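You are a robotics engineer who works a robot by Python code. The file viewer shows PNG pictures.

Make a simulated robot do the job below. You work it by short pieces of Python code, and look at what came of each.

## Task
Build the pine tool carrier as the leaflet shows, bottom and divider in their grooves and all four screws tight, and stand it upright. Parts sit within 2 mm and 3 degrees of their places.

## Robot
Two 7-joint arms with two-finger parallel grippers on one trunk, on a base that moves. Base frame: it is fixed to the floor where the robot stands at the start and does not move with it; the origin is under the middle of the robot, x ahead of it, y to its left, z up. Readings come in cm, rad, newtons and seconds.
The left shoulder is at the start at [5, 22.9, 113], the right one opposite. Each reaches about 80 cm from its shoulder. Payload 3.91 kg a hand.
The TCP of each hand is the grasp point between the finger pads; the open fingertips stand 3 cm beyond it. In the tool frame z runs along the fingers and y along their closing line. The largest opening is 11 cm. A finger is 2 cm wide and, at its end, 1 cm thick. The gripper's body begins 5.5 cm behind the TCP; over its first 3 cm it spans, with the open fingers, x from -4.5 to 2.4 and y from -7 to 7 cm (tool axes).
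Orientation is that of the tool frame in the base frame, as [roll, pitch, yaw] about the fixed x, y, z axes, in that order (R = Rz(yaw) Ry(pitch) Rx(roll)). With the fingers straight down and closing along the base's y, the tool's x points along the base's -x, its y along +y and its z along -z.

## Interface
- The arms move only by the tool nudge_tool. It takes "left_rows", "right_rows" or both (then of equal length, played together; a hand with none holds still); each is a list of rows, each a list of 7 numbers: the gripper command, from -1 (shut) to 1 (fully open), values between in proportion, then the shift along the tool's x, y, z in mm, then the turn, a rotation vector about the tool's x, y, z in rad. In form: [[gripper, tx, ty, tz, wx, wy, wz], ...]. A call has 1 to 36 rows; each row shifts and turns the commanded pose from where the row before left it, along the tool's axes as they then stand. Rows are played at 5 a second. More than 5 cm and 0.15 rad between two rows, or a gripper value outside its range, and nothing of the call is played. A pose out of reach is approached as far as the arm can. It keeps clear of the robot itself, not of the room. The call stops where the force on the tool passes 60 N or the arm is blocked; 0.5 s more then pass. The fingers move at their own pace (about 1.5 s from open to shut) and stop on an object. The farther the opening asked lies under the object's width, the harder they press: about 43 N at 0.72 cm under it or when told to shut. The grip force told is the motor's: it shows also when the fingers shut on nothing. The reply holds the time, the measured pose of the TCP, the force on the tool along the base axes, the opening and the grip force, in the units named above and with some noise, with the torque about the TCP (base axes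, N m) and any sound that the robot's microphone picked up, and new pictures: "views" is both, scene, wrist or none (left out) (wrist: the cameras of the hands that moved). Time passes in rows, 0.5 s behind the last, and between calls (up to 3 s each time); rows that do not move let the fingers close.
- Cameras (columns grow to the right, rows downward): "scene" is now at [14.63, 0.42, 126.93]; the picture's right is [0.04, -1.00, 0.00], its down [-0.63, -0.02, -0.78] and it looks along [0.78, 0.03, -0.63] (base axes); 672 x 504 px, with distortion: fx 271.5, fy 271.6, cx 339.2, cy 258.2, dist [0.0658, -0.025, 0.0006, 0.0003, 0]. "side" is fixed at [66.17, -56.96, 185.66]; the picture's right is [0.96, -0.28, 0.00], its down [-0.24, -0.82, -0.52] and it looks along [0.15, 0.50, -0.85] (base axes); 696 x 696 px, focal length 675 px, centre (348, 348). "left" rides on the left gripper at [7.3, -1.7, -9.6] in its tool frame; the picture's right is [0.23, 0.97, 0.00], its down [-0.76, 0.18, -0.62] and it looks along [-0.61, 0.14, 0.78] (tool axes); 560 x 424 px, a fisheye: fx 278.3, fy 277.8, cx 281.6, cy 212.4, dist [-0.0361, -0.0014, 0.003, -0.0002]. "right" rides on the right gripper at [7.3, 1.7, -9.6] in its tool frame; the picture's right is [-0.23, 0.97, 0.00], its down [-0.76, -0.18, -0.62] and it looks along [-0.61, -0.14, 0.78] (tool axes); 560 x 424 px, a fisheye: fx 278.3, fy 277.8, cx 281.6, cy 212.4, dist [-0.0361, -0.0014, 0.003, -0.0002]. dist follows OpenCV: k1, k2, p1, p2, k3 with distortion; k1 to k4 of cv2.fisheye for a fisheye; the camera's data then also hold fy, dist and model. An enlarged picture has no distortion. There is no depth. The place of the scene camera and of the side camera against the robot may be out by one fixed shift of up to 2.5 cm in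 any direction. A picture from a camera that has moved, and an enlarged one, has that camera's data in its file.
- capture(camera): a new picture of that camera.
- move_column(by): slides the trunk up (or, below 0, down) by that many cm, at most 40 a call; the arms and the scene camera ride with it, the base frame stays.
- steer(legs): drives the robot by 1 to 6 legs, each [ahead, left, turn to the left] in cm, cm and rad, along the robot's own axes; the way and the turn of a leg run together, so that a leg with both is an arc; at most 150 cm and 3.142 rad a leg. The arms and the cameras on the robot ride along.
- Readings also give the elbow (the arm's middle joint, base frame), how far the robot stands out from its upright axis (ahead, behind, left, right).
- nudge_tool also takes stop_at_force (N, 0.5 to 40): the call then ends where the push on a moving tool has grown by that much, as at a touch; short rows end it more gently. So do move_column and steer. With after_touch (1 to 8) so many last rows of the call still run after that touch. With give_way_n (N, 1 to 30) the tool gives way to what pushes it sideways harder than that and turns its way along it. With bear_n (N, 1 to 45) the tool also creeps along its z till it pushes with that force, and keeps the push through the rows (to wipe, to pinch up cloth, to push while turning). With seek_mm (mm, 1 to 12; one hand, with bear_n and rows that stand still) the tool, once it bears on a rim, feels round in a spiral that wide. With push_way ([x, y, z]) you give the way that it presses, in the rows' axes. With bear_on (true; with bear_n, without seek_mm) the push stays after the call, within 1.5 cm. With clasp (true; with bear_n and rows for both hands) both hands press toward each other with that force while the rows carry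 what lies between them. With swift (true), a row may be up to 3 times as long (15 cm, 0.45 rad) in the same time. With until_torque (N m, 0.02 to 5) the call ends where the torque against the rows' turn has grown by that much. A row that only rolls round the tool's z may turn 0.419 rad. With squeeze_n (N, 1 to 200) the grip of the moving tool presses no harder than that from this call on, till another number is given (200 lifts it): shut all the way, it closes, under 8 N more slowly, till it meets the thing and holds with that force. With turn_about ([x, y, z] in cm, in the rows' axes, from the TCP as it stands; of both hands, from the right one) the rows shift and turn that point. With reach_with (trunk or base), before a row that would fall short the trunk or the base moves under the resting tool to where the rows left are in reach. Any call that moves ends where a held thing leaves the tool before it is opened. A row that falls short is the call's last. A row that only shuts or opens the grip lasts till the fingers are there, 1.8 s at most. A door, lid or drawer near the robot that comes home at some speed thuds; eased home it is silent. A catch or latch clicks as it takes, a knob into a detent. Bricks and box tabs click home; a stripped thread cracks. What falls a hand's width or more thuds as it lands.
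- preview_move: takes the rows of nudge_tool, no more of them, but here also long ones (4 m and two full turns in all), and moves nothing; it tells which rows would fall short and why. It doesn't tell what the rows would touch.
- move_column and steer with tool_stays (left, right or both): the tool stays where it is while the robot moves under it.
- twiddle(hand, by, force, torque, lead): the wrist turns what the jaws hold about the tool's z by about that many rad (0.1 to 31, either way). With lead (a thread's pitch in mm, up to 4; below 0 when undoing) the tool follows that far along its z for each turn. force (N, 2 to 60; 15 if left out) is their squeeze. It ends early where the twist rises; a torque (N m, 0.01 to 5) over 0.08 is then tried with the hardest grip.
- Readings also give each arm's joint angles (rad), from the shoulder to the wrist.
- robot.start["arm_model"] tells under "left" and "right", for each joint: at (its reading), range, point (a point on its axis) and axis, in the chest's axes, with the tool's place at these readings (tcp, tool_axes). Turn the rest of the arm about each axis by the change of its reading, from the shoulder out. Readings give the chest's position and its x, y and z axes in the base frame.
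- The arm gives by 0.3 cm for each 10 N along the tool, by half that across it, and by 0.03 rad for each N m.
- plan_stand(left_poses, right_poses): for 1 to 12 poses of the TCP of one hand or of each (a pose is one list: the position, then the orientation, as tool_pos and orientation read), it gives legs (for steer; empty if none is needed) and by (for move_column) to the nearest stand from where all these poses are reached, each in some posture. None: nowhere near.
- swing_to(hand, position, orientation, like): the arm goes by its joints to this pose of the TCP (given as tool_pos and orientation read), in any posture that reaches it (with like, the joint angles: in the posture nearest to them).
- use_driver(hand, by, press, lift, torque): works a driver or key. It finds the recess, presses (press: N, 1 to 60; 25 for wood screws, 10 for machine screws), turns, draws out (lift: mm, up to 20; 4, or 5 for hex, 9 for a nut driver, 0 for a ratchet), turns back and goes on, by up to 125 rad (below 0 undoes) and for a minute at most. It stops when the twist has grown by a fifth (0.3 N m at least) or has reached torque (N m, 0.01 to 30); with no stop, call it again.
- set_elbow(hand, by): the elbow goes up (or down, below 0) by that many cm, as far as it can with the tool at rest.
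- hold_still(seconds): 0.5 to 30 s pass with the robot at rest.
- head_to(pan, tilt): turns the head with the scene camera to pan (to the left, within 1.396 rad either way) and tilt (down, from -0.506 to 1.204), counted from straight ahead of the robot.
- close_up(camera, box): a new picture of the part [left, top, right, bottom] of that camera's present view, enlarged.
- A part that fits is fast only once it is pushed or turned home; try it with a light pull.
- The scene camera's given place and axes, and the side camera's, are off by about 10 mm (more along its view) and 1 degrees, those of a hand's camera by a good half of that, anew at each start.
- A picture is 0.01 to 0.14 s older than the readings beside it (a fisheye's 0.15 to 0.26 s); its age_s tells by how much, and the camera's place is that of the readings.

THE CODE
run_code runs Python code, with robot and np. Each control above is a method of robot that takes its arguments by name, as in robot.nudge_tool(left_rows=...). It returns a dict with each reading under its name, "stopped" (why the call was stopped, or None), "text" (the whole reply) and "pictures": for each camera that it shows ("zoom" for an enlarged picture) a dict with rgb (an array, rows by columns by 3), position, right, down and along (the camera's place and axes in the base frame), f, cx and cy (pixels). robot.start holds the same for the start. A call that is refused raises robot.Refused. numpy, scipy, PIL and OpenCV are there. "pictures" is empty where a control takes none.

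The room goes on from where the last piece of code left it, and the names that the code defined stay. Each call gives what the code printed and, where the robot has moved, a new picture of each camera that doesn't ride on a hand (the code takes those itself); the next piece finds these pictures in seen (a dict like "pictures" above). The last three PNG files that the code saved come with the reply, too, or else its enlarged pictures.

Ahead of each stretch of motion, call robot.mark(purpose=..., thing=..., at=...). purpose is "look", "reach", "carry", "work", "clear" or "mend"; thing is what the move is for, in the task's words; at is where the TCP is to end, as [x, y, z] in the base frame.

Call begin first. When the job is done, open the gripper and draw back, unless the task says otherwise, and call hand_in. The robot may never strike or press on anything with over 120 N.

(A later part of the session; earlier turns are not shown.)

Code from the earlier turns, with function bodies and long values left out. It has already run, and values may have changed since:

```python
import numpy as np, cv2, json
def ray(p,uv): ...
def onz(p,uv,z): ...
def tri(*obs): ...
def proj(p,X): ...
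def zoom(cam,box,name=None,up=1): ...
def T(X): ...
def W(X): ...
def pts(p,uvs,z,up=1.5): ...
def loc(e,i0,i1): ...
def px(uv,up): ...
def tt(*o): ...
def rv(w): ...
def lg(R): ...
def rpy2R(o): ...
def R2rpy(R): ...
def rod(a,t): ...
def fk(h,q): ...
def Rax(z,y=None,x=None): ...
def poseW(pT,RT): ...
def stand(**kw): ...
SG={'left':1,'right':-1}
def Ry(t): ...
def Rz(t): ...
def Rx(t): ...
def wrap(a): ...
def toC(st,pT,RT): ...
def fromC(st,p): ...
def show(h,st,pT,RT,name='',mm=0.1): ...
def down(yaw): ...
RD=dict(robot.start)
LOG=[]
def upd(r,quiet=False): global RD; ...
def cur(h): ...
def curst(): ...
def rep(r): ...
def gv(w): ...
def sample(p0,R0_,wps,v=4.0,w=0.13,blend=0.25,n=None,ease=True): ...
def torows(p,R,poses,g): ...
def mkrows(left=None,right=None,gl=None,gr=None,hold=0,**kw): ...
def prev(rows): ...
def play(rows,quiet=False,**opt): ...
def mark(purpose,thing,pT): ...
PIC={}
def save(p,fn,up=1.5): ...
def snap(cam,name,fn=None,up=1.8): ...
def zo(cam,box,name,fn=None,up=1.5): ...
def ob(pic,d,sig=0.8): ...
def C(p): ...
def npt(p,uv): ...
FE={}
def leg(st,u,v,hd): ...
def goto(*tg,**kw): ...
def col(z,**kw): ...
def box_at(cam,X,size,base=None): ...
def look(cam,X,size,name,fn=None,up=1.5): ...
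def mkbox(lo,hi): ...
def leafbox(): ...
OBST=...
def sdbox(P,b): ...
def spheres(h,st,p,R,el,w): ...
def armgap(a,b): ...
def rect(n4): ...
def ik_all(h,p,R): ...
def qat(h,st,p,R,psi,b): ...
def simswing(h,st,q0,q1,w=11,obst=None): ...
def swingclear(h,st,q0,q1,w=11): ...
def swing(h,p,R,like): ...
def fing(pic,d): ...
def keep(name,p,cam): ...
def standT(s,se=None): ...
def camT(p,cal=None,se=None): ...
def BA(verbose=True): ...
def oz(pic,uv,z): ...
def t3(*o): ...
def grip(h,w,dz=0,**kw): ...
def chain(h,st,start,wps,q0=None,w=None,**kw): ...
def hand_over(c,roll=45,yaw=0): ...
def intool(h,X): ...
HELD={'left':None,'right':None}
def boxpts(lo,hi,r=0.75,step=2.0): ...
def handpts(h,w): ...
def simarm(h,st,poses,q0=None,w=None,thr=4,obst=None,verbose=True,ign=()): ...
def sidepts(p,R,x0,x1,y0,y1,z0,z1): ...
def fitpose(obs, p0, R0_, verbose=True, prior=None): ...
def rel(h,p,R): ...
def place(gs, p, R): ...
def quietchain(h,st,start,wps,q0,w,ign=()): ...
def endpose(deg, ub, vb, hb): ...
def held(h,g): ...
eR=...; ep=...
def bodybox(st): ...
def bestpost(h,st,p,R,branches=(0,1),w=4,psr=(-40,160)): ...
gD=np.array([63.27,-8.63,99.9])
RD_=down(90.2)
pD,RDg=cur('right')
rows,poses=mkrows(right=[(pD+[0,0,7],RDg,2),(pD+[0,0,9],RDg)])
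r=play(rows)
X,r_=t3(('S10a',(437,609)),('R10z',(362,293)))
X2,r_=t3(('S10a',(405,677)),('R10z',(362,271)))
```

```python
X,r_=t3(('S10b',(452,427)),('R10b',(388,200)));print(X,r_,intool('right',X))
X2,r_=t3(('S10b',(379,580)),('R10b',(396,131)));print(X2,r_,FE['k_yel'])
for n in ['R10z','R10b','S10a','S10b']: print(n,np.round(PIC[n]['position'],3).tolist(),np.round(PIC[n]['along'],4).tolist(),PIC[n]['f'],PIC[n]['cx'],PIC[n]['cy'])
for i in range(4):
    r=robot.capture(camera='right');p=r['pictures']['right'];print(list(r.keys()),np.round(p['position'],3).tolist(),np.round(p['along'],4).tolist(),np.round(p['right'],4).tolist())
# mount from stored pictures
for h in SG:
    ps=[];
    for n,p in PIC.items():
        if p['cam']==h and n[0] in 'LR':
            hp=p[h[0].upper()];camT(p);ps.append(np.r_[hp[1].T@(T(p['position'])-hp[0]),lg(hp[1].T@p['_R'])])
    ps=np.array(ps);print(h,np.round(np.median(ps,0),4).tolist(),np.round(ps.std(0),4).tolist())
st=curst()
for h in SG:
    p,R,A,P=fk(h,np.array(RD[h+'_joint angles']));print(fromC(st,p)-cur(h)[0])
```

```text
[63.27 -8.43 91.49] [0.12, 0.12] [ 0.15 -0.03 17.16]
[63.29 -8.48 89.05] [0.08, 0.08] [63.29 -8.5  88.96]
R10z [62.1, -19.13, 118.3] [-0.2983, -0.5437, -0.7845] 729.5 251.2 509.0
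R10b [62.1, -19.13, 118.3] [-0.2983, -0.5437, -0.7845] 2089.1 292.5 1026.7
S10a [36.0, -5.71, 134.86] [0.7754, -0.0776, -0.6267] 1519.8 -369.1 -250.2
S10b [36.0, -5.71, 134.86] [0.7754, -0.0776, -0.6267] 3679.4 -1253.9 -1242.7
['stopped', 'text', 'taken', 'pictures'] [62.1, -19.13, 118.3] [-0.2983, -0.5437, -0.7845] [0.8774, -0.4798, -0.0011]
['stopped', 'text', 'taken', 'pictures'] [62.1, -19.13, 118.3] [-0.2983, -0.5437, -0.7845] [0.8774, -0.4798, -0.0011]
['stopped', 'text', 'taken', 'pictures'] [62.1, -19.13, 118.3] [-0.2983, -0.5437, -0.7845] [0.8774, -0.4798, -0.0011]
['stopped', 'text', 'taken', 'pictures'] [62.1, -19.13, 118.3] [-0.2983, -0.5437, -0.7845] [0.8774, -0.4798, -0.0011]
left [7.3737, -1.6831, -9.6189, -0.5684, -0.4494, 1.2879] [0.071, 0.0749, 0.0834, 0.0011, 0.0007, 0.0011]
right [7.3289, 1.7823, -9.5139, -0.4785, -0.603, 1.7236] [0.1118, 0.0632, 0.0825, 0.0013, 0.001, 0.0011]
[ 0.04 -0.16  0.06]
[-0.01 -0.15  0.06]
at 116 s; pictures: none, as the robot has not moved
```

```python
for h in SG:
    for n,p in PIC.items():
        if p['cam']==h and n[0] in 'LR':
            hp=p[h[0].upper()];m=np.array([7.3,-1.7*SG[h],-9.6]);print(n,p['t'],'tcp',hp[0],'diff world',T(p['position'])-hp[0]-hp[1]@m,'tool',hp[1].T@(T(p['position'])-hp[0]))
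for l in LOG[-14:]:
    ch=np.array(l['chest position']);hd=l['robot x, y, heading'];ax=np.array(l['chest axes'])
    o=[]
    for h in SG:
        p,R,A,P=fk(h,np.array(l[h+'_joint angles']));Rb=rpy2R(l[h+'_orientation'])@R.T
        o.append((np.round(np.array(l[h+'_tool_pos'])-ch-Rb@p,2).tolist(),np.round(lg(Rb),3).tolist()))
    print(l['clock'],ch,hd,o)
```

```text
L0 2.5 tcp [ 21.67  43.65 108.04] diff world [-0.04  0.1   0.02] tool [ 7.31 -1.6  -9.62]
L1 6.0 tcp [ 54.16  43.76 115.78] diff world [-0.11  0.02  0.05] tool [ 7.41 -1.68 -9.65]
L1z 6.0 tcp [ 54.16  43.76 115.78] diff world [-0.11  0.02  0.05] tool [ 7.41 -1.68 -9.65]
L3z 15.3 tcp [76.85 29.16 94.03] diff world [-0.09  0.14 -0.01] tool [ 7.44 -1.79 -9.59]
L4z 27.5 tcp [76.53 29.29 87.55] diff world [-0.05  0.17  0.14] tool [ 7.47 -1.75 -9.74]
L5z 30.4 tcp [75.33 22.19 86.5 ] diff world [-0.08 -0.06  0.02] tool [ 7.27 -1.8  -9.62]
L6z 33.8 tcp [73.8   3.32 86.59] diff world [ 0.05  0.04 -0.13] tool [ 7.25 -1.66 -9.47]
L7z 37.2 tcp [50.65  3.28 86.51] diff world [-0.07  0.15  0.01] tool [ 7.36 -1.55 -9.61]
L8z 40.4 tcp [ 58.57  14.24 116.15] diff world [-0.14  0.03  0.  ] tool [ 7.44 -1.68 -9.62]
L9z 83.2 tcp [36.05  4.93 82.87] diff world [-0.2   0.04  0.08] tool [ 7.32 -1.62 -9.8 ]
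L10z 99.6 tcp [ 38.5   -2.63 117.87] diff world [-0.07 -0.   -0.08] tool [ 7.37 -1.64 -9.56]
R0 2.5 tcp [ 45.25 -21.88 106.15] diff world [-0.11  0.13 -0.04] tool [ 7.37  1.86 -9.56]
R1 6.0 tcp [ 58.06 -25.93 113.97] diff world [ 0.1   0.14 -0.13] tool [ 7.2   1.85 -9.47]
R1z 6.0 tcp [ 58.06 -25.93 113.97] diff world [ 0.1   0.14 -0.13] tool [ 7.2   1.85 -9.47]
R2z 11.7 tcp [ 61.97  -7.98 120.03] diff world [ 0.07  0.05 -0.23] tool [ 7.34  1.77 -9.37]
R3z 15.3 tcp [75.47  6.43 91.87] diff world [ 0.09  0.02 -0.09] tool [ 7.31  1.79 -9.51]
R4z 18.5 tcp [75.31  6.29 86.48] diff world [ 0.09 -0.04 -0.25] tool [ 7.24  1.78 -9.35]
R5z 22.3 tcp [77.64  9.51 84.92] diff world [ 0.03  0.03 -0.05] tool [ 7.32  1.73 -9.55]
R6z 66.8 tcp [98.02 36.91 89.12] diff world [ 0.2   0.09 -0.13] tool [ 7.39  1.9  -9.47]
R7z 69.0 tcp [98.13 36.72 85.2 ] diff world [0.02 0.13 0.03] tool [ 7.43  1.72 -9.63]
R8z 109.9 tcp [ 61.94 -12.46 117.53] diff world [-0.02  0.02 -0.08] tool [ 7.32  1.68 -9.52]
R8b 109.9 tcp [ 61.94 -12.46 117.53] diff world [-0.02  0.02 -0.08] tool [ 7.32  1.68 -9.52]
R9z 112.9 tcp [ 63.21  -8.83 100.02] diff world [ 0.04  0.29 -0.12] tool [ 7.59  1.74 -9.48]
R10z 116.3 tcp [ 63.27  -8.63 108.65] diff world [0.09 0.21 0.03] tool [ 7.5   1.8  -9.62]
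R10b 116.3 tcp [ 63.27  -8.63 108.65] diff world [0.09 0.21 0.03] tool [ 7.5   1.8  -9.62]
86.3 [ -8.43 -14.71 121.25] [-8.42, -14.81, -0.081] [([-0.09, 0.02, 0.06], [-0.0, 0.0, -0.078]), ([0.08, 0.03, 0.03], [-0.0, 0.0, -0.08])]
87.3 [ -8.41 -14.7  121.25] [-8.42, -14.81, -0.081] [([0.09, -0.14, 0.11], [0.0, 0.002, -0.077]), ([0.08, 0.02, 0.03], [-0.0, 0.0, -0.08])]
91.8 [ -8.44 -14.76 121.44] [-8.42, -14.81, -0.081] [([0.12, -0.06, 0.03], [0.003, 0.002, -0.076]), ([0.13, 0.1, -0.01], [0.001, 0.002, -0.08])]
93.5 [ -8.51 -14.78 121.41] [-8.42, -14.81, -0.081] [([0.13, -0.02, 0.09], [-0.0, 0.002, -0.078]), ([0.14, 0.09, 0.01], [0.002, -0.0, -0.08])]
95.2 [ -8.47 -14.76 121.4 ] [-8.42, -14.81, -0.081] [([0.06, -0.15, -0.2], [-0.0, -0.003, -0.076]), ([0.14, 0.09, 0.03], [0.001, 0.002, -0.08])]
99.6 [ -8.46 -14.74 121.39] [-8.42, -14.81, -0.081] [([0.07, -0.03, -0.02], [0.001, -0.0, -0.077]), ([0.05, 0.02, 0.01], [0.001, 0.002, -0.078])]
101.4 [ -8.46 -14.75 121.39] [-8.42, -14.81, -0.081] [([0.13, -0.12, 0.07], [0.0, 0.002, -0.074]), ([0.08, 0.08, 0.01], [0.0, 0.002, -0.08])]
102.4 [ -8.46 -14.74 121.39] [-8.42, -14.81, -0.081] [([0.08, 0.01, -0.02], [0.0, -0.001, -0.078]), ([0.16, 0.13, 0.09], [0.001, 0.002, -0.08])]
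103.2 [ -8.46 -14.74 121.39] [-8.42, -14.81, -0.081] [([0.01, -0.1, -0.17], [0.003, -0.001, -0.077]), ([0.14, -0.01, -0.02], [-0.001, -0.001, -0.078])]
107.7 [ -8.38 -14.81 121.5 ] [-8.42, -14.81, -0.081] [([-0.11, 0.04, 0.08], [-0.0, -0.001, -0.078]), ([0.05, -0.01, -0.0], [-0.003, 0.004, -0.077])]
109.9 [ 21.24  -4.24 121.37] [21.14, -3.91, -0.13] [([-0.04, 0.11, 0.23], [0.0, 0.0, -0.137]), ([0.16, 0.17, 0.16], [0.001, 0.001, -0.136])]
112.9 [ 21.39  -4.15 120.92] [21.15, -3.64, -0.14] [([0.09, -0.05, 0.02], [0.001, 0.002, -0.136]), ([0.08, -0.06, 0.1], [0.001, -0.001, -0.138])]
114.4 [ 21.4   -4.14 120.92] [21.15, -3.64, -0.14] [([0.14, -0.08, 0.03], [-0.001, 0.002, -0.134]), ([0.03, 0.02, -0.15], [-0.003, -0.003, -0.136])]
116.3 [ 21.41  -4.15 120.92] [21.15, -3.64, -0.14] [([0.15, -0.09, 0.02], [-0.001, 0.002, -0.134]), ([-0.15, -0.13, -0.18], [0.0, -0.003, -0.133])]
at 116 s; pictures: none, as the robot has not moved
```

```python
TIP=np.array([0.1,0,17.2])
HELD['right']=np.vstack([boxpts([-2,-2,-4.7],[2,2,7],r=2),[[0,0,z,0.35,6] for z in np.arange(8,17,1.)]])
def tippose(X,R,tip=None): return np.array(X,float)-R@(TIP if tip is None else tip),R
sc=FE['sc1']
Rd=down(90)
rows,poses=mkrows(right=[tippose(sc+[-3,1.5,6],Rd),(*tippose(sc+[0,0,0.9],Rd),2)])
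simarm('right',curst(),poses['right'])
mark('reach','first screw',tippose(sc,Rd)[0])
r=play(rows,quiet=True);print(r['stopped'],cur('right')[0]+cur('right')[1]@TIP-sc)
```

```text
right n 11 end q [ 1.8   0.72 -1.92  1.18 -1.33  1.46 -1.01] el [ 56. -35. 126.] psi 100 min margin 0.46 maxstep 0.14 {('block', 'held'): (3.4, 0), ('rack', 'held'): (1.3, 10)}
None [0.1  0.11 0.74]
at 119 s; pictures: scene, side
```

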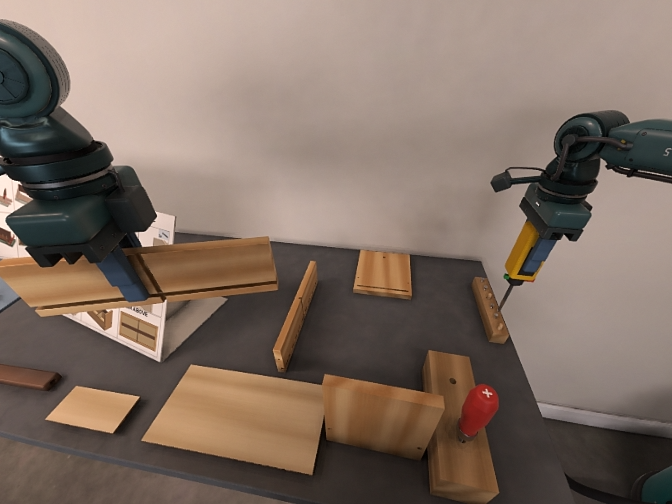

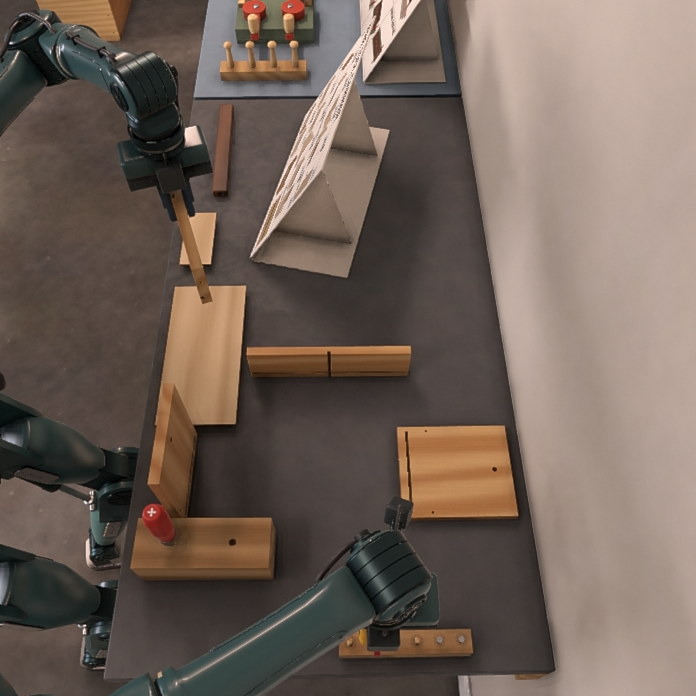

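```python
X=sc+[0,0,0.4]
look('right',X,3.5,'R11','z1.png',1.5);look('scene',X,4.5,'S11','z2.png',1.3);look('side',X,5,'D11','z3.png',1.2)
```

```text
at 119 s; pictures: z1.png, z2.png, z3.png
```

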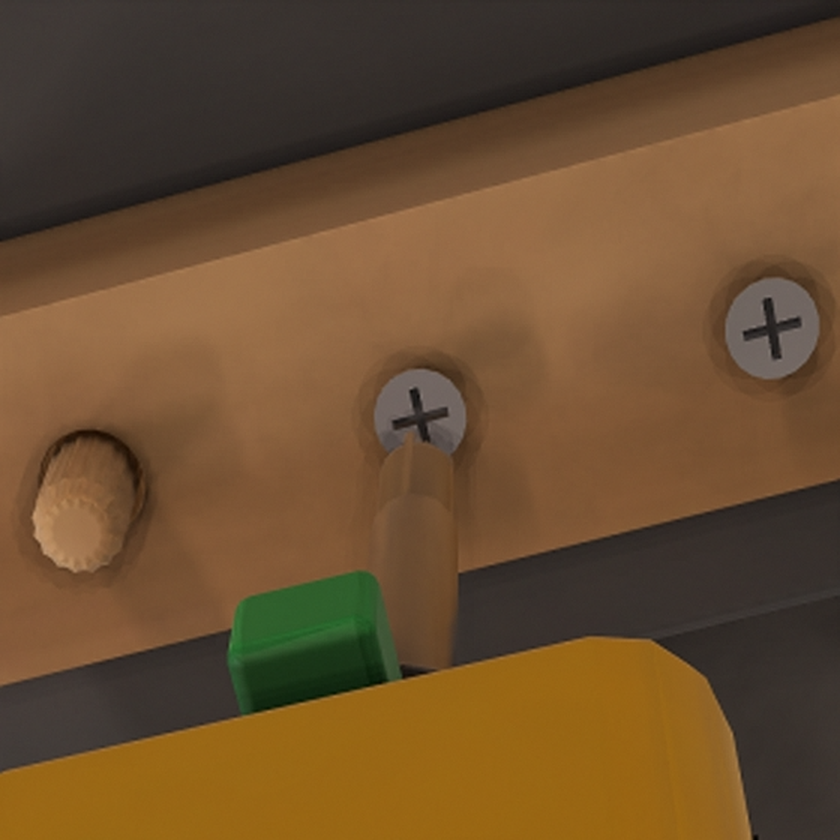

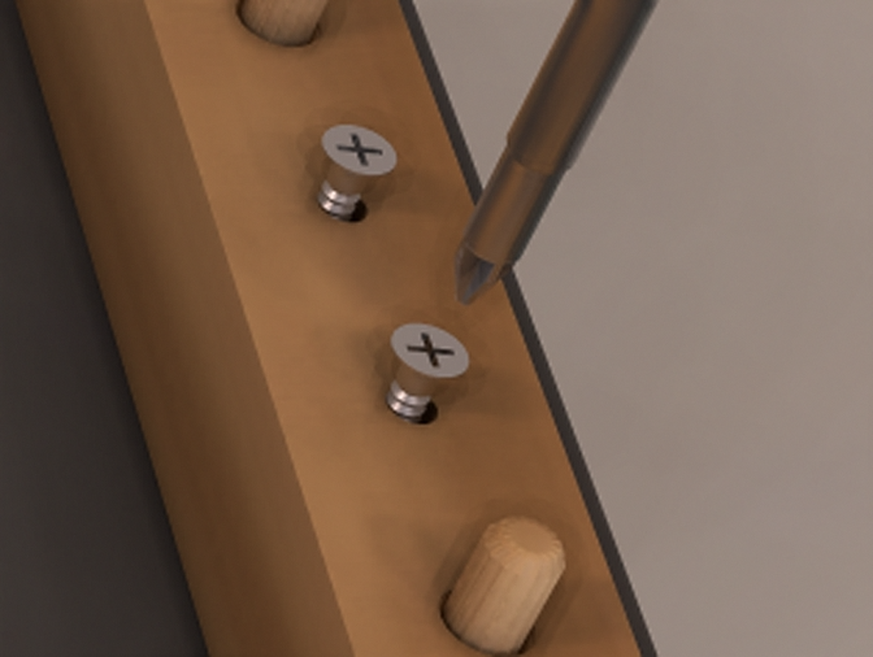

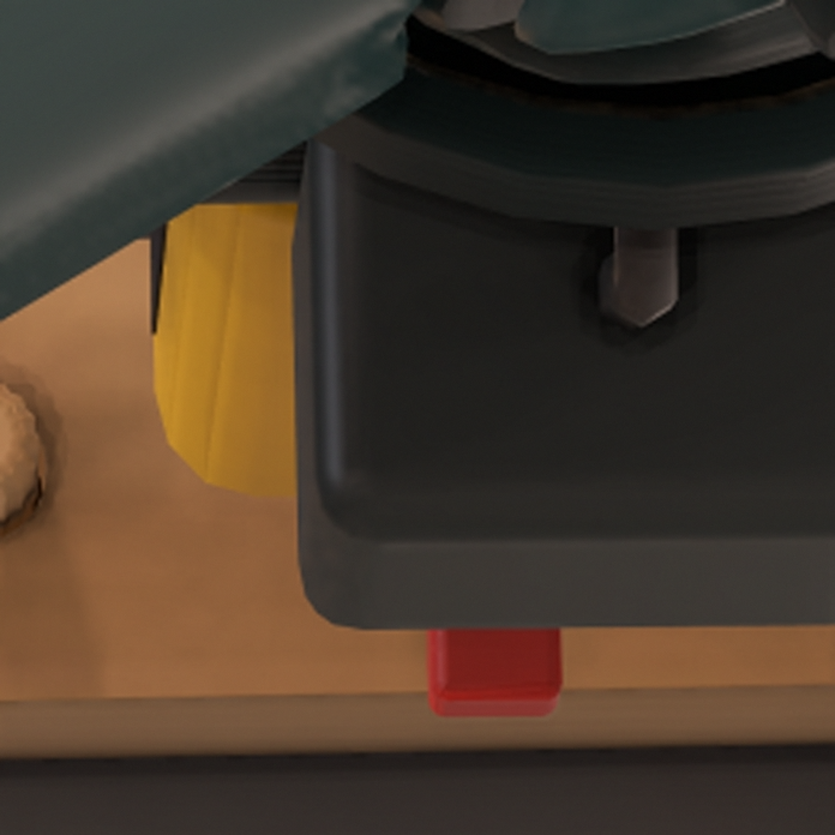

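```python
a,ra=t3(('R11',(418,462)),('S11',(466,302)));b,rb=t3(('R11',(420,417)),('S11',(430,350)));print(a,ra,b,rb,'tip-head',a-b,intool('right',a))
print(t3(('R11',(772,328)),('S11',(359,150))),FE['sc2'])
X,r_=t3(('S10b',(452,427)),('R10b',(391,222)));print(X,r_,(X-PIC['R10b']['R'][0])@PIC['R10b']['R'][1])
```

```text
[ 82.68 -21.12  86.88] [0.0, 0.0] [ 82.72 -21.02  86.03] [0.02, 0.02] tip-head [-0.03 -0.11  0.84] [-0.09 -0.13 17.03]
(array([ 85.71, -20.98,  86.03]), [0.02, 0.02]) [ 85.71 -21.    85.95]
[63.26 -8.52 91.51] [0.03, 0.03] [ 0.07 -0.04 17.14]
at 119 s; pictures: none, as the robot has not moved
```

```python
mark('work','first screw',tippose(sc+[0,0,2],Rd)[0])
try:
    r=upd(robot.use_driver(hand='right',by=1,press=6,lift=20))
except robot.Refused as e: print('refused',e)
X=sc+[0,0,1]
look('right',X,5,'R12','z1.png',1.5);look('scene',X,7,'S12','z2.png',1.3)
```

```text
t 155.0 stopped: None | stand [ 21.7   1.9   8.1 120.9]
 L p[ 55.74  33.05 113.36] z[-0.001, -0.0, -1.0] x[-0.315, 0.949, 0.0] w1.48 g43.3 F[-0.12 -0.66 -2.4 ] M[-0.    0.01  0.05]
    q[ 1.67  1.07 -1.29  2.05  1.79 -1.87 -0.38] el[ 36.  54. 123.]
 R p[ 82.85 -21.04 104.92] z[-0.003, 0.0, -1.0] x[0.912, 0.411, -0.003] w4.17 g42.9 F[ 0.11 -0.38 -2.6 ] M[-0.02  0.01 -0.01]
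    q[ 1.8   0.72 -1.89  1.18 -1.35  1.49  0.14] el[ 57. -35. 126.]
  > turned: 0.0
at 155 s; pictures: scene, side, z1.png, z2.png
```

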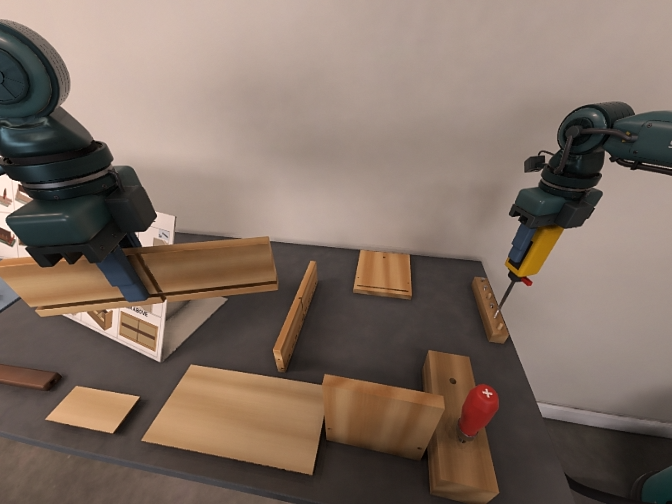

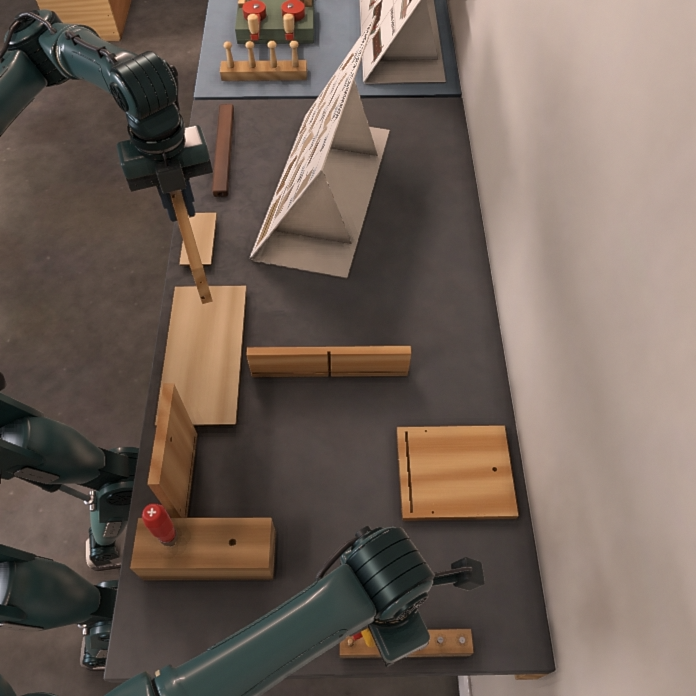

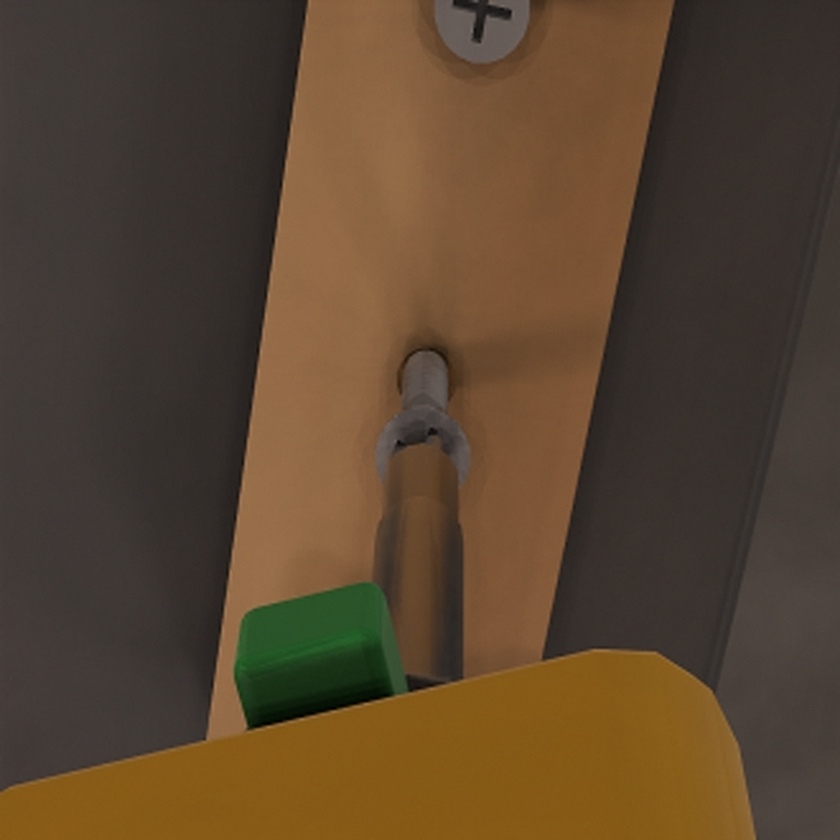

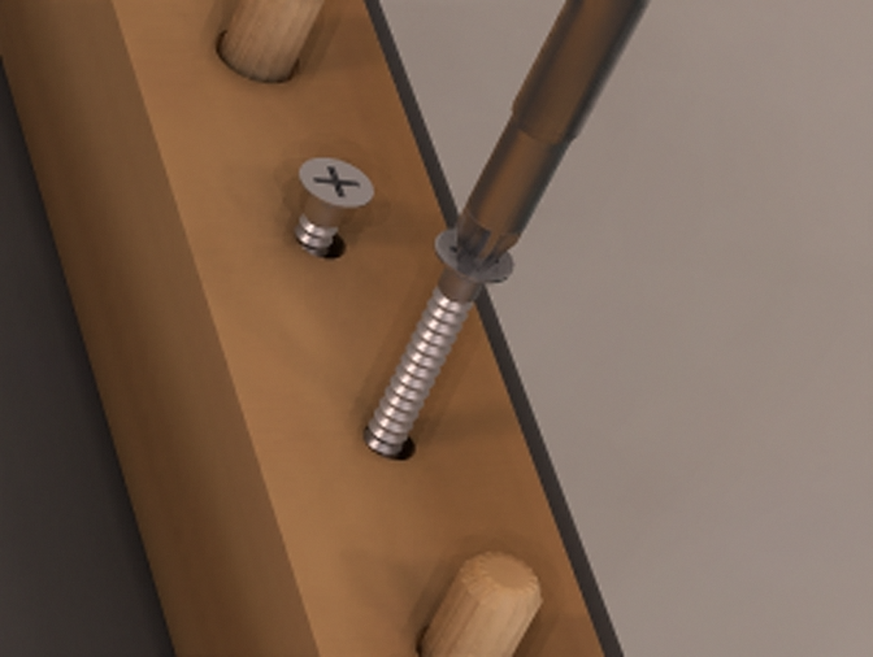

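```python
HELD['right']=np.vstack([boxpts([-2,-2,-4.7],[2,2,7],r=2),[[0,0,z,0.35,6] for z in np.arange(8,20.6,1.)]])
st=curst();Rh=Rz(np.radians(st[2]));p,R=cur('right');pL,RL=cur('left')
for S7 in [(12,39,-75,121),(14,40,-80,121),(12,40,-70,121)]:
 for roll in (0,45):
  Rlev=Rax([1,0,0],x=[0,np.sin(np.radians(roll)),np.cos(np.radians(roll))])
  Rrel=Rz(-np.radians(S7[2]))@Rlev
  print(S7,roll)
  o,e,q=chain('right',st,(p,R),[(p+[0,0,5],R,2),([74,-22,120],Rh@Rax([.1,.3,-1],x=[.7,.7,0])),(fromC(st,[42,-16,-8]),Rh@Rrel)],thr=3)
  rp,rR=toC(st,*e);e=(fromC(S7,rp),Rz(np.radians(S7[2]))@rR)
  o,e,q=chain('right',S7,e,[([26,-3.3,90],Rlev),([32,-3.3,86.6],Rlev),([36.4,-3.3,86.6],Rlev)],q0=q,thr=3,ign=[('end1','held')])
  print('   min q6',round(min(abs(x[0][5]) for x in o),2))
  o,e,q=chain('right',S7,e,[([30,-3.3,86.6],Rlev),([30,10.2,86.6],Rlev),([36.4,10.2,86.6],Rlev)],q0=q,thr=3,ign=[('end1','held')])
 rp,rR=toC(st,pL,RL);e=(fromC(S7,rp),Rz(np.radians(S7[2]))@rR)
 o,e,q=chain('left',S7,e,[([70,0,110],down(0)),([73,-2.5,96],down(0)),([72,-3.3,87.5],down(0)),([70.5,-3.3,86.6],down(0))],thr=3)
```

```text
(12, 39, -75, 121) 0
right n 20 end q [ 1.58  1.33 -1.86  2.05  0.24  0.61 -2.01] el [ 43. -48. 120.] psi 90 min margin 0.37 maxstep 0.33 {('rack', 'held'): (-1.4, 0)}
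right n 13 end q [ 0.96  0.22 -1.81  1.14  0.78  0.57 -2.86] el [ -7.   3. 103.] psi 99 min margin 0.12 maxstep 0.17 {('block', 'held'): (1.4, 12)}
   min q6 0.5
right n 10 end q [ 0.48  0.28 -1.4   1.53  0.3   0.21 -2.91] el [-12.  13.  94.] psi 66 min margin 0.06 maxstep 0.15 {('block', 'held'): (1.4, 0)}
(12, 39, -75, 121) 45
right n 23 end q [ 1.4   1.34 -1.65  2.05  0.15  0.6  -2.72] el [ 43. -48. 119.] psi 87 min margin 0.29 maxstep 0.35 {('rack', 'held'): (-1.4, 0)}
right n 13 end q [ 0.6   0.19 -1.16  1.14 -0.42  0.51 -2.93] el [-8. 10. 96.] psi 60 min margin 0.06 maxstep 0.20 {('block', 'held'): (1.4, 12)}
   min q6 0.42
right n 10 end q [ 0.32  0.23 -1.18  1.53 -0.64  0.24 -2.91] el [-11.  17.  92.] psi 52 min margin 0.06 maxstep 0.11 {('block', 'held'): (1.4, 0), ('self', 'forearm'): (0.5, 8)}
left n 15 end q [ 1.27  0.79 -1.54  0.79  1.55 -1.29 -1.84] el [ 61.  24. 114.] psi 85 min margin 0.14 maxstep 0.21 {('end1', 'held'): (0.1, 14), ('block', 'held'): (1.0, 14), ('table', 'held'): (0.1, 14), ('block', 'finger'): (1.0, 14), ('red', 'held'): (2.7, 14), ('table', 'finger'): (1.7, 14)}
(14, 40, -80, 121) 0
right n 20 end q [ 1.57  1.29 -1.83  1.99  0.17  0.72 -1.94] el [ 44. -48. 120.] psi 90 min margin 0.38 maxstep 0.29 {('rack', 'held'): (-1.4, 0)}
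right n 14 end q [ 0.97  0.15 -1.83  1.05  0.63  0.62 -2.7 ] el [ -6.   6. 103.] psi 100 min margin 0.28 maxstep 0.13 {('block', 'held'): (1.4, 13)}
   min q6 0.56
right n 10 end q [ 0.6   0.27 -1.54  1.5   0.43  0.27 -2.94] el [-11.  13.  96.] psi 75 min margin 0.06 maxstep 0.15 {('block', 'held'): (1.4, 0)}
(14, 40, -80, 121) 45
right n 24 end q [ 1.46  1.3  -1.71  1.99  0.12  0.72 -2.68] el [ 44. -48. 120.] psi 88 min margin 0.32 maxstep 0.30 {('rack', 'held'): (-1.4, 0)}
right n 14 end q [ 0.66  0.14 -1.23  1.05 -0.38  0.58 -2.93] el [-7. 11. 97.] psi 64 min margin 0.06 maxstep 0.16 {('block', 'held'): (1.4, 13)}
   min q6 0.5
right n 10 end q [ 0.39  0.24 -1.25  1.5  -0.57  0.29 -2.92] el [-11.  18.  93.] psi 57 min margin 0.06 maxstep 0.12 {('block', 'held'): (1.4, 0), ('self', 'forearm'): (2.0, 8)}
left n 15 end q [ 1.23  0.94 -1.52  0.96  1.53 -1.27 -1.72] el [ 64.  25. 114.] psi 84 min margin 0.13 maxstep 0.20 {('end1', 'held'): (0.1, 14), ('block', 'held'): (1.0, 14), ('table', 'held'): (0.1, 14), ('block', 'finger'): (1.0, 14), ('red', 'held'): (2.7, 14), ('table', 'finger'): (1.7, 14)}
(12, 40, -70, 121) 0
right n 20 end q [ 1.53  1.36 -1.81  2.12  0.29  0.5  -2.07] el [ 42. -48. 120.] psi 89 min margin 0.37 maxstep 0.40 {('rack', 'held'): (-1.4, 0)}
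right n 13 end q [ 0.95  0.32 -1.79  1.2   0.84  0.57 -2.92] el [ -7.   2. 103.] psi 98 min margin 0.06 maxstep 0.17 {('block', 'held'): (1.4, 12)}
   min q6 0.46
right n 10 end q [ 0.43  0.35 -1.3   1.57  0.28  0.2  -2.92] el [-12.  12.  94.] psi 63 min margin 0.06 maxstep 0.16 {('block', 'held'): (1.4, 0)}
(12, 40, -70, 121) 45
right n 23 end q [ 1.38  1.37 -1.65  2.12  0.22  0.49 -2.79] el [ 42. -49. 119.] psi 87 min margin 0.21 maxstep 0.42 {('rack', 'held'): (-1.4, 0)}
right n 13 end q [ 0.56  0.27 -1.08  1.2  -0.42  0.49 -2.93] el [-8.  9. 96.] psi 58 min margin 0.05 maxstep 0.24 {('block', 'held'): (1.4, 12)}
   min q6 0.38
right n 10 end q [ 0.27  0.29 -1.09  1.57 -0.63  0.23 -2.93] el [-11.  17.  92.] psi 50 min margin 0.07 maxstep 0.10 {('block', 'held'): (1.4, 0), ('self', 'forearm'): (0.7, 9)}
left n 15 end q [ 1.28  0.52 -1.48  0.46  1.51 -1.32 -1.98] el [ 57.  23. 113.] psi 82 min margin 0.14 maxstep 0.22 {('end1', 'held'): (0.1, 14), ('block', 'held'): (1.0, 14), ('table', 'held'): (0.1, 14), ('block', 'finger'): (1.0, 14), ('red', 'held'): (2.7, 14), ('table', 'finger'): (1.7, 14)}
at 155 s; pictures: none, as the robot has not moved
```

```python
for S7 in [(14,40,-80,121),(14,38,-88,121)]:
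 for roll in (-60,-90):
  Rlev=Rax([1,0,0],x=[0,np.sin(np.radians(roll)),np.cos(np.radians(roll))])
  Rrel=Rz(-np.radians(S7[2]))@Rlev
  print(S7,roll)
  o,e,q=chain('right',st,(p,R),[(p+[0,0,5],R,2),([74,-22,120],Rh@Rax([.05,.35,-1],x=[1,.2,0])),(fromC(st,[42,-16,-8]),Rh@Rrel)],thr=3)
  rp,rR=toC(st,*e);e=(fromC(S7,rp),Rz(np.radians(S7[2]))@rR)
  o,e,q=chain('right',S7,e,[([26,-3.3,90],Rlev),([32,-3.3,86.6],Rlev),([36.4,-3.3,86.6],Rlev)],q0=q,thr=3,ign=[('end1','held')])
  print('   min q6',round(min(abs(x[0][5]) for x in o),2))
  o,e,q=chain('right',S7,e,[([30,-3.3,86.6],Rlev),([30,10.2,86.6],Rlev),([36.4,10.2,86.6],Rlev)],q0=q,thr=3,ign=[('end1','held')])
```

```text
(14, 40, -80, 121) -60
right n 18 end q [ 1.57  1.29 -1.83  1.99  0.17  0.72 -0.9 ] el [ 44. -48. 120.] psi 90 min margin 0.35 maxstep 0.25 {('rack', 'held'): (-1.4, 0)}
right n 14 end q [ 0.97  0.15 -1.83  1.05  0.63  0.62 -1.66] el [ -6.   6. 103.] psi 100 min margin 0.53 maxstep 0.13 {('block', 'held'): (1.4, 13)}
   min q6 0.56
right n 10 end q [ 0.71  0.27 -1.68  1.5   0.83  0.34 -2.19] el [-10.  11.  98.] psi 84 min margin 0.57 maxstep 0.12 {('block', 'held'): (1.4, 0)}
(14, 40, -80, 121) -90
right n 19 end q [ 1.46  1.3  -1.71  1.99  0.12  0.72 -0.33] el [ 44. -48. 120.] psi 88 min margin 0.36 maxstep 0.17 {('rack', 'held'): (-1.5, 0)}
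right n 14 end q [ 0.91  0.16 -1.71  1.05  0.45  0.59 -1.04] el [ -7.   7. 102.] psi 93 min margin 0.53 maxstep 0.13 {('block', 'held'): (1.4, 13)}
   min q6 0.53
right n 10 end q [ 0.64  0.27 -1.59  1.5   0.58  0.29 -1.49] el [-11.  12.  97.] psi 78 min margin 0.59 maxstep 0.12 {('block', 'held'): (1.4, 0)}
(14, 38, -88, 121) -60
right n 19 end q [ 1.46  1.23 -1.69  1.88  0.06  0.89 -0.79] el [ 46. -47. 119.] psi 88 min margin 0.36 maxstep 0.19 {('rack', 'held'): (-1.5, 0)}
right n 15 end q [ 0.89  0.01 -1.72  0.96  0.31  0.61 -1.45] el [ -6.   8. 101.] psi 92 min margin 0.41 maxstep 0.14 {('block', 'held'): (1.4, 14)}
   min q6 0.55
right n 10 end q [ 0.65  0.15 -1.66  1.44  0.41  0.29 -1.85] el [-11.  13.  96.] psi 79 min margin 0.43 maxstep 0.13 {('block', 'held'): (1.4, 0)}
(14, 38, -88, 121) -90
right n 18 end q [ 1.54  1.23 -1.79  1.88  0.11  0.89 -0.3 ] el [ 46. -47. 120.] psi 90 min margin 0.35 maxstep 0.16 {('rack', 'held'): (-1.4, 0)}
right n 15 end q [ 0.92  0.   -1.78  0.96  0.41  0.62 -0.98] el [ -6.   8. 102.] psi 96 min margin 0.40 maxstep 0.14 {('block', 'held'): (1.4, 14)}
   min q6 0.57
right n 10 end q [ 0.67  0.15 -1.69  1.44  0.5   0.3  -1.4 ] el [-11.  13.  97.] psi 81 min margin 0.43 maxstep 0.13 {('block', 'held'): (1.4, 0)}
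at 155 s; pictures: none, as the robot has not moved
```

```python
S7=(14,40,-80,121);Rlev=Rax([1,0,0],x=[0,-1,0]);Rrel=Rz(-np.radians(S7[2]))@Rlev
rows,poses=mkrows(right=[(p+[0,0,3.5],R,1.2),(p+[-1,0,8],R,3),([74,-22,120],Rh@Rax([.05,.35,-1],x=[1,.2,0])),(fromC(st,[42,-20,-8]),Rh@Rrel)],v=3.5,w=0.11)
b=simarm('right',st,poses['right']);a=simarm('left',st,[cur('left')]*len(b),verbose=False);print(armgap(a,b))
pv=prev(rows)
if 'every row' in pv['text']:
    mark('carry','first screw on the driver',[32,-3.3,86.6])
    r=play(rows)
```

```text
right n 22 end q [ 1.59  1.36 -1.85  1.93  0.13  0.85 -0.33] el [ 42. -48. 120.] psi 88 min margin 0.33 maxstep 0.14 {('table', 'held'): (2.9, 0), ('rack', 'held'): (-1.6, 0)}
(11.7, 'held', 'held')
preview: every row is in reach
t 160.0 stopped: None | stand [ 21.8   2.1   8.1 121.1]
 L p[ 55.73  33.05 113.36] z[-0.001, -0.0, -1.0] x[-0.315, 0.949, 0.0] w1.48 g42.8 F[ 0.26  0.18 -1.6 ] M[ 0.03  0.02 -0.02]
    q[ 1.67  1.07 -1.29  2.05  1.79 -1.87 -0.38] el[ 36.  54. 123.]
 R p[ 66.22 -11.94 112.83] z[0.031, 1.0, -0.005] x[1.0, -0.031, 0.007] w4.17 g43.0 F[ 0.16  0.15 -3.  ] M[-0.08  0.01 -0.03]
    q[ 1.36  1.38 -1.6   1.93  0.06  0.85 -0.28] el[ 42. -49. 119.]
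  > right joints allow a turn about the tool's z of: [3.491, -2.793]
at 160 s; pictures: scene, side
```

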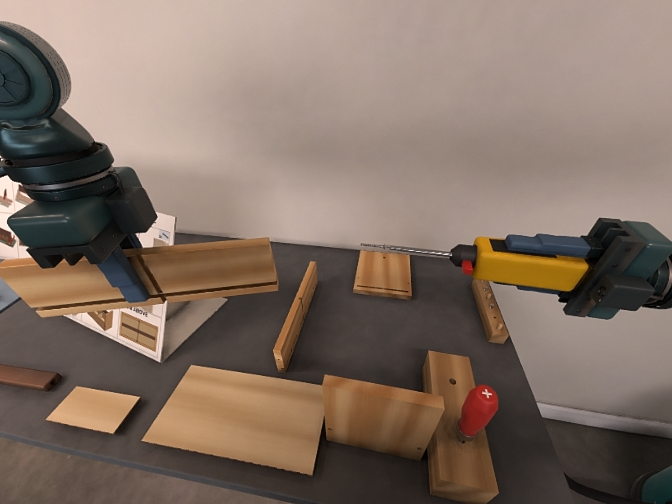

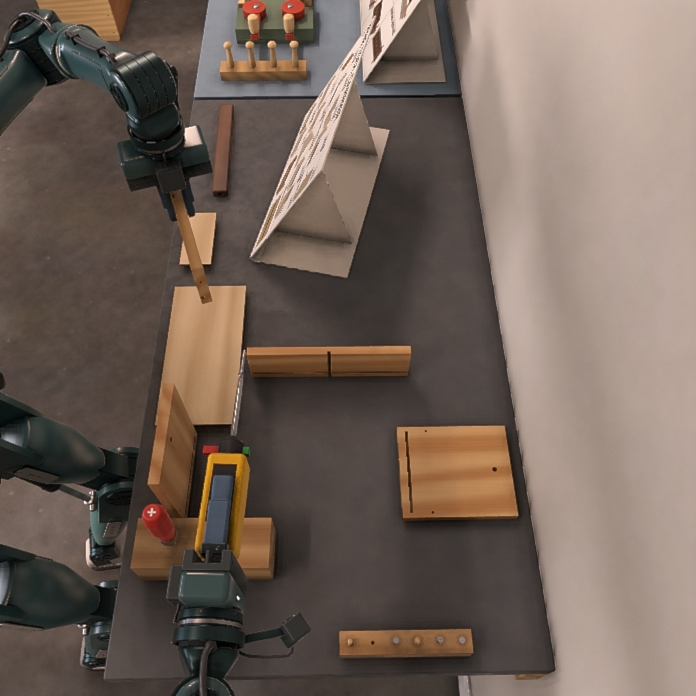

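```python
p,R=cur('right');X=p+R@np.array([0,0,18])
look('right',X,6,'R13','z1.png',1.5);look('scene',X,9,'S13','z2.png',1.3);look('side',X,10,'D13','z3.png',1.2)
```

```text
at 160 s; pictures: z1.png, z2.png, z3.png
```

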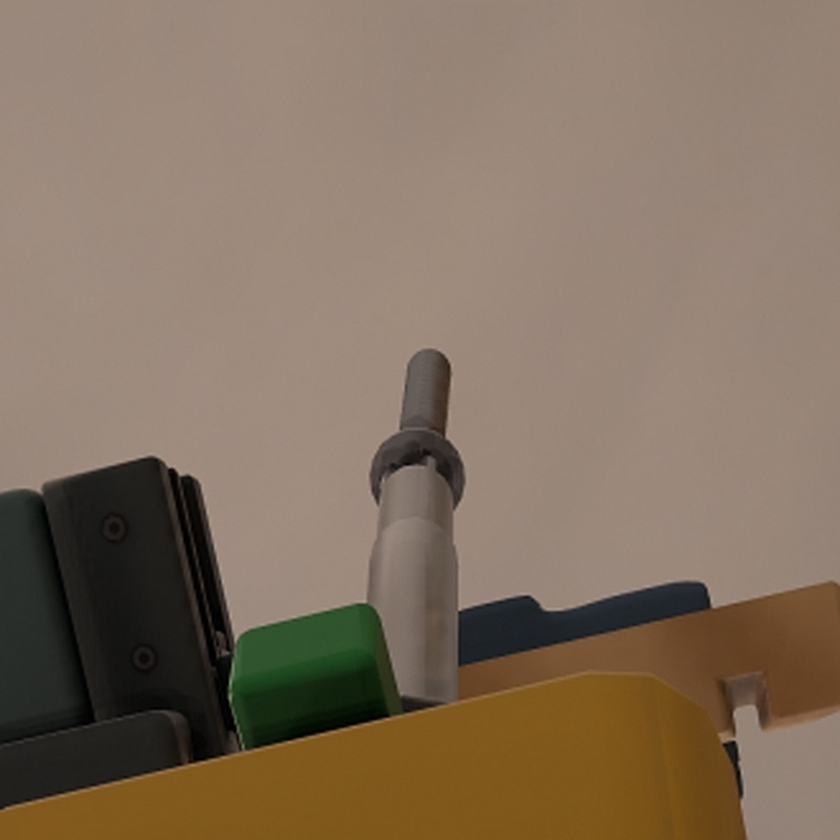

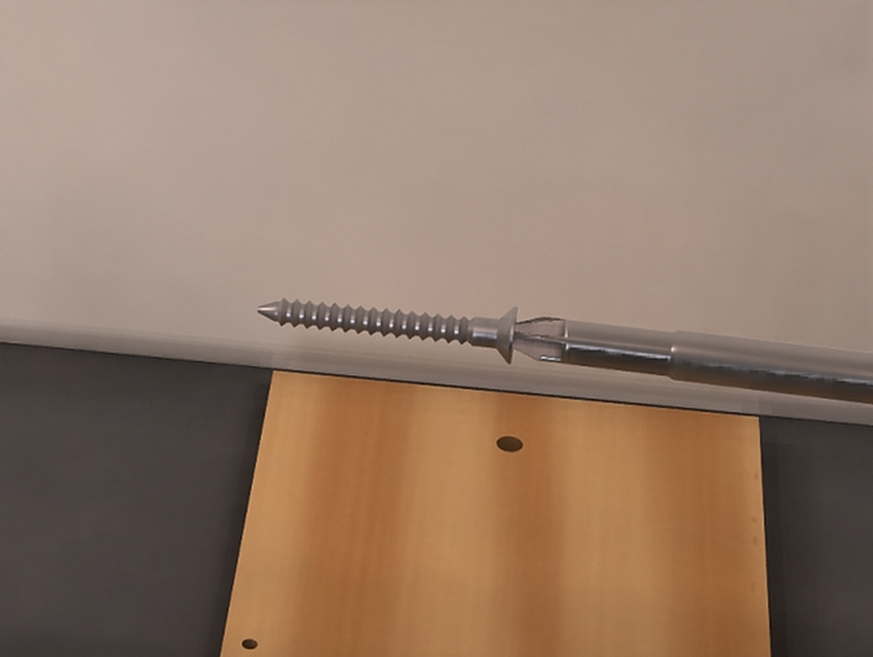

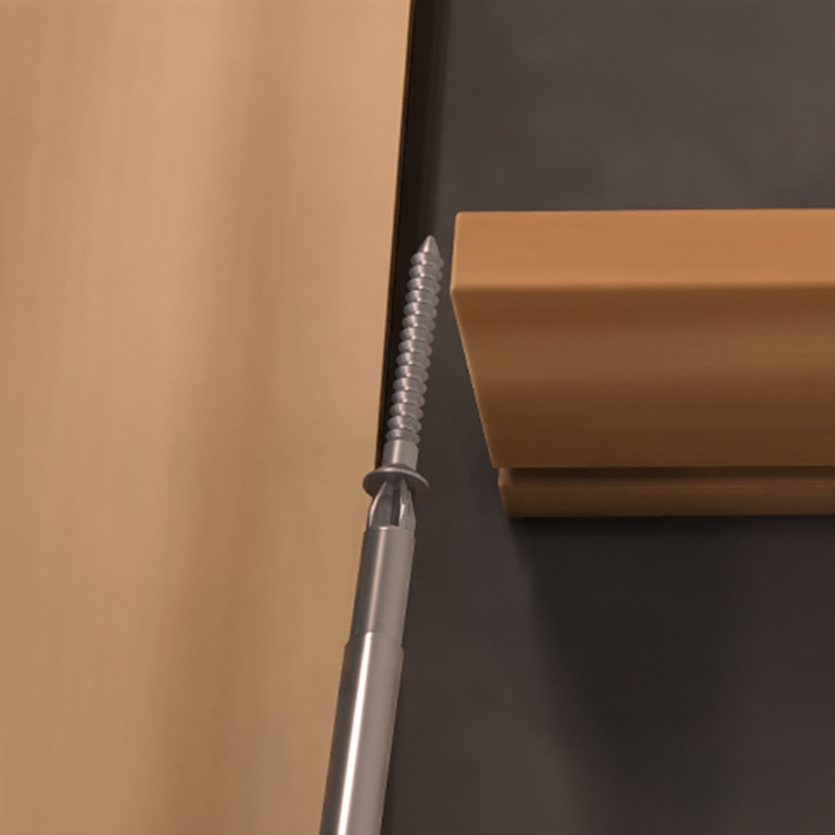

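```python
a,ra=t3(('S13',(257,309)),('D13',(431,235)));b,rb=t3(('S13',(515,335)),('D13',(396,484)));print(intool('right',a),ra,intool('right',b),rb,np.linalg.norm(a-b))
print(proj(C('R13'),[a,b])*1.5)
STIP=intool('right',a)
gs=(np.array([-1.94,0.75,4.62]),np.array([[-1.,0,0],[0,0,-1],[0,-1,0]]))
sp,sR=held('left',gs)
SP=sidepts(sp,sR,-13.5,13.5,0,7.5,0,1.5)
look('scene',SP,8,'S14','z1.png',1.6);look('side',SP,8,'D14','z2.png',1.5)
look('scene',sidepts(ep,eR,-7.5,7.5,-1,17,0,1.5),10,'S15','z3.png',1.6)
look('side',sidepts(ep,eR,-7.5,7.5,-1,17,0,1.5),10,'D15');PIC['D15']['up']=1.5
```

```text
[-0.1  -0.03 20.47] [0.02, 0.02] [-0.14 -0.11 16.97] [0.03, 0.03] 3.5007671168753203
[[427.3  375.93]
 [413.46 497.12]]
at 160 s; pictures: z1.png, z2.png, z3.png
```

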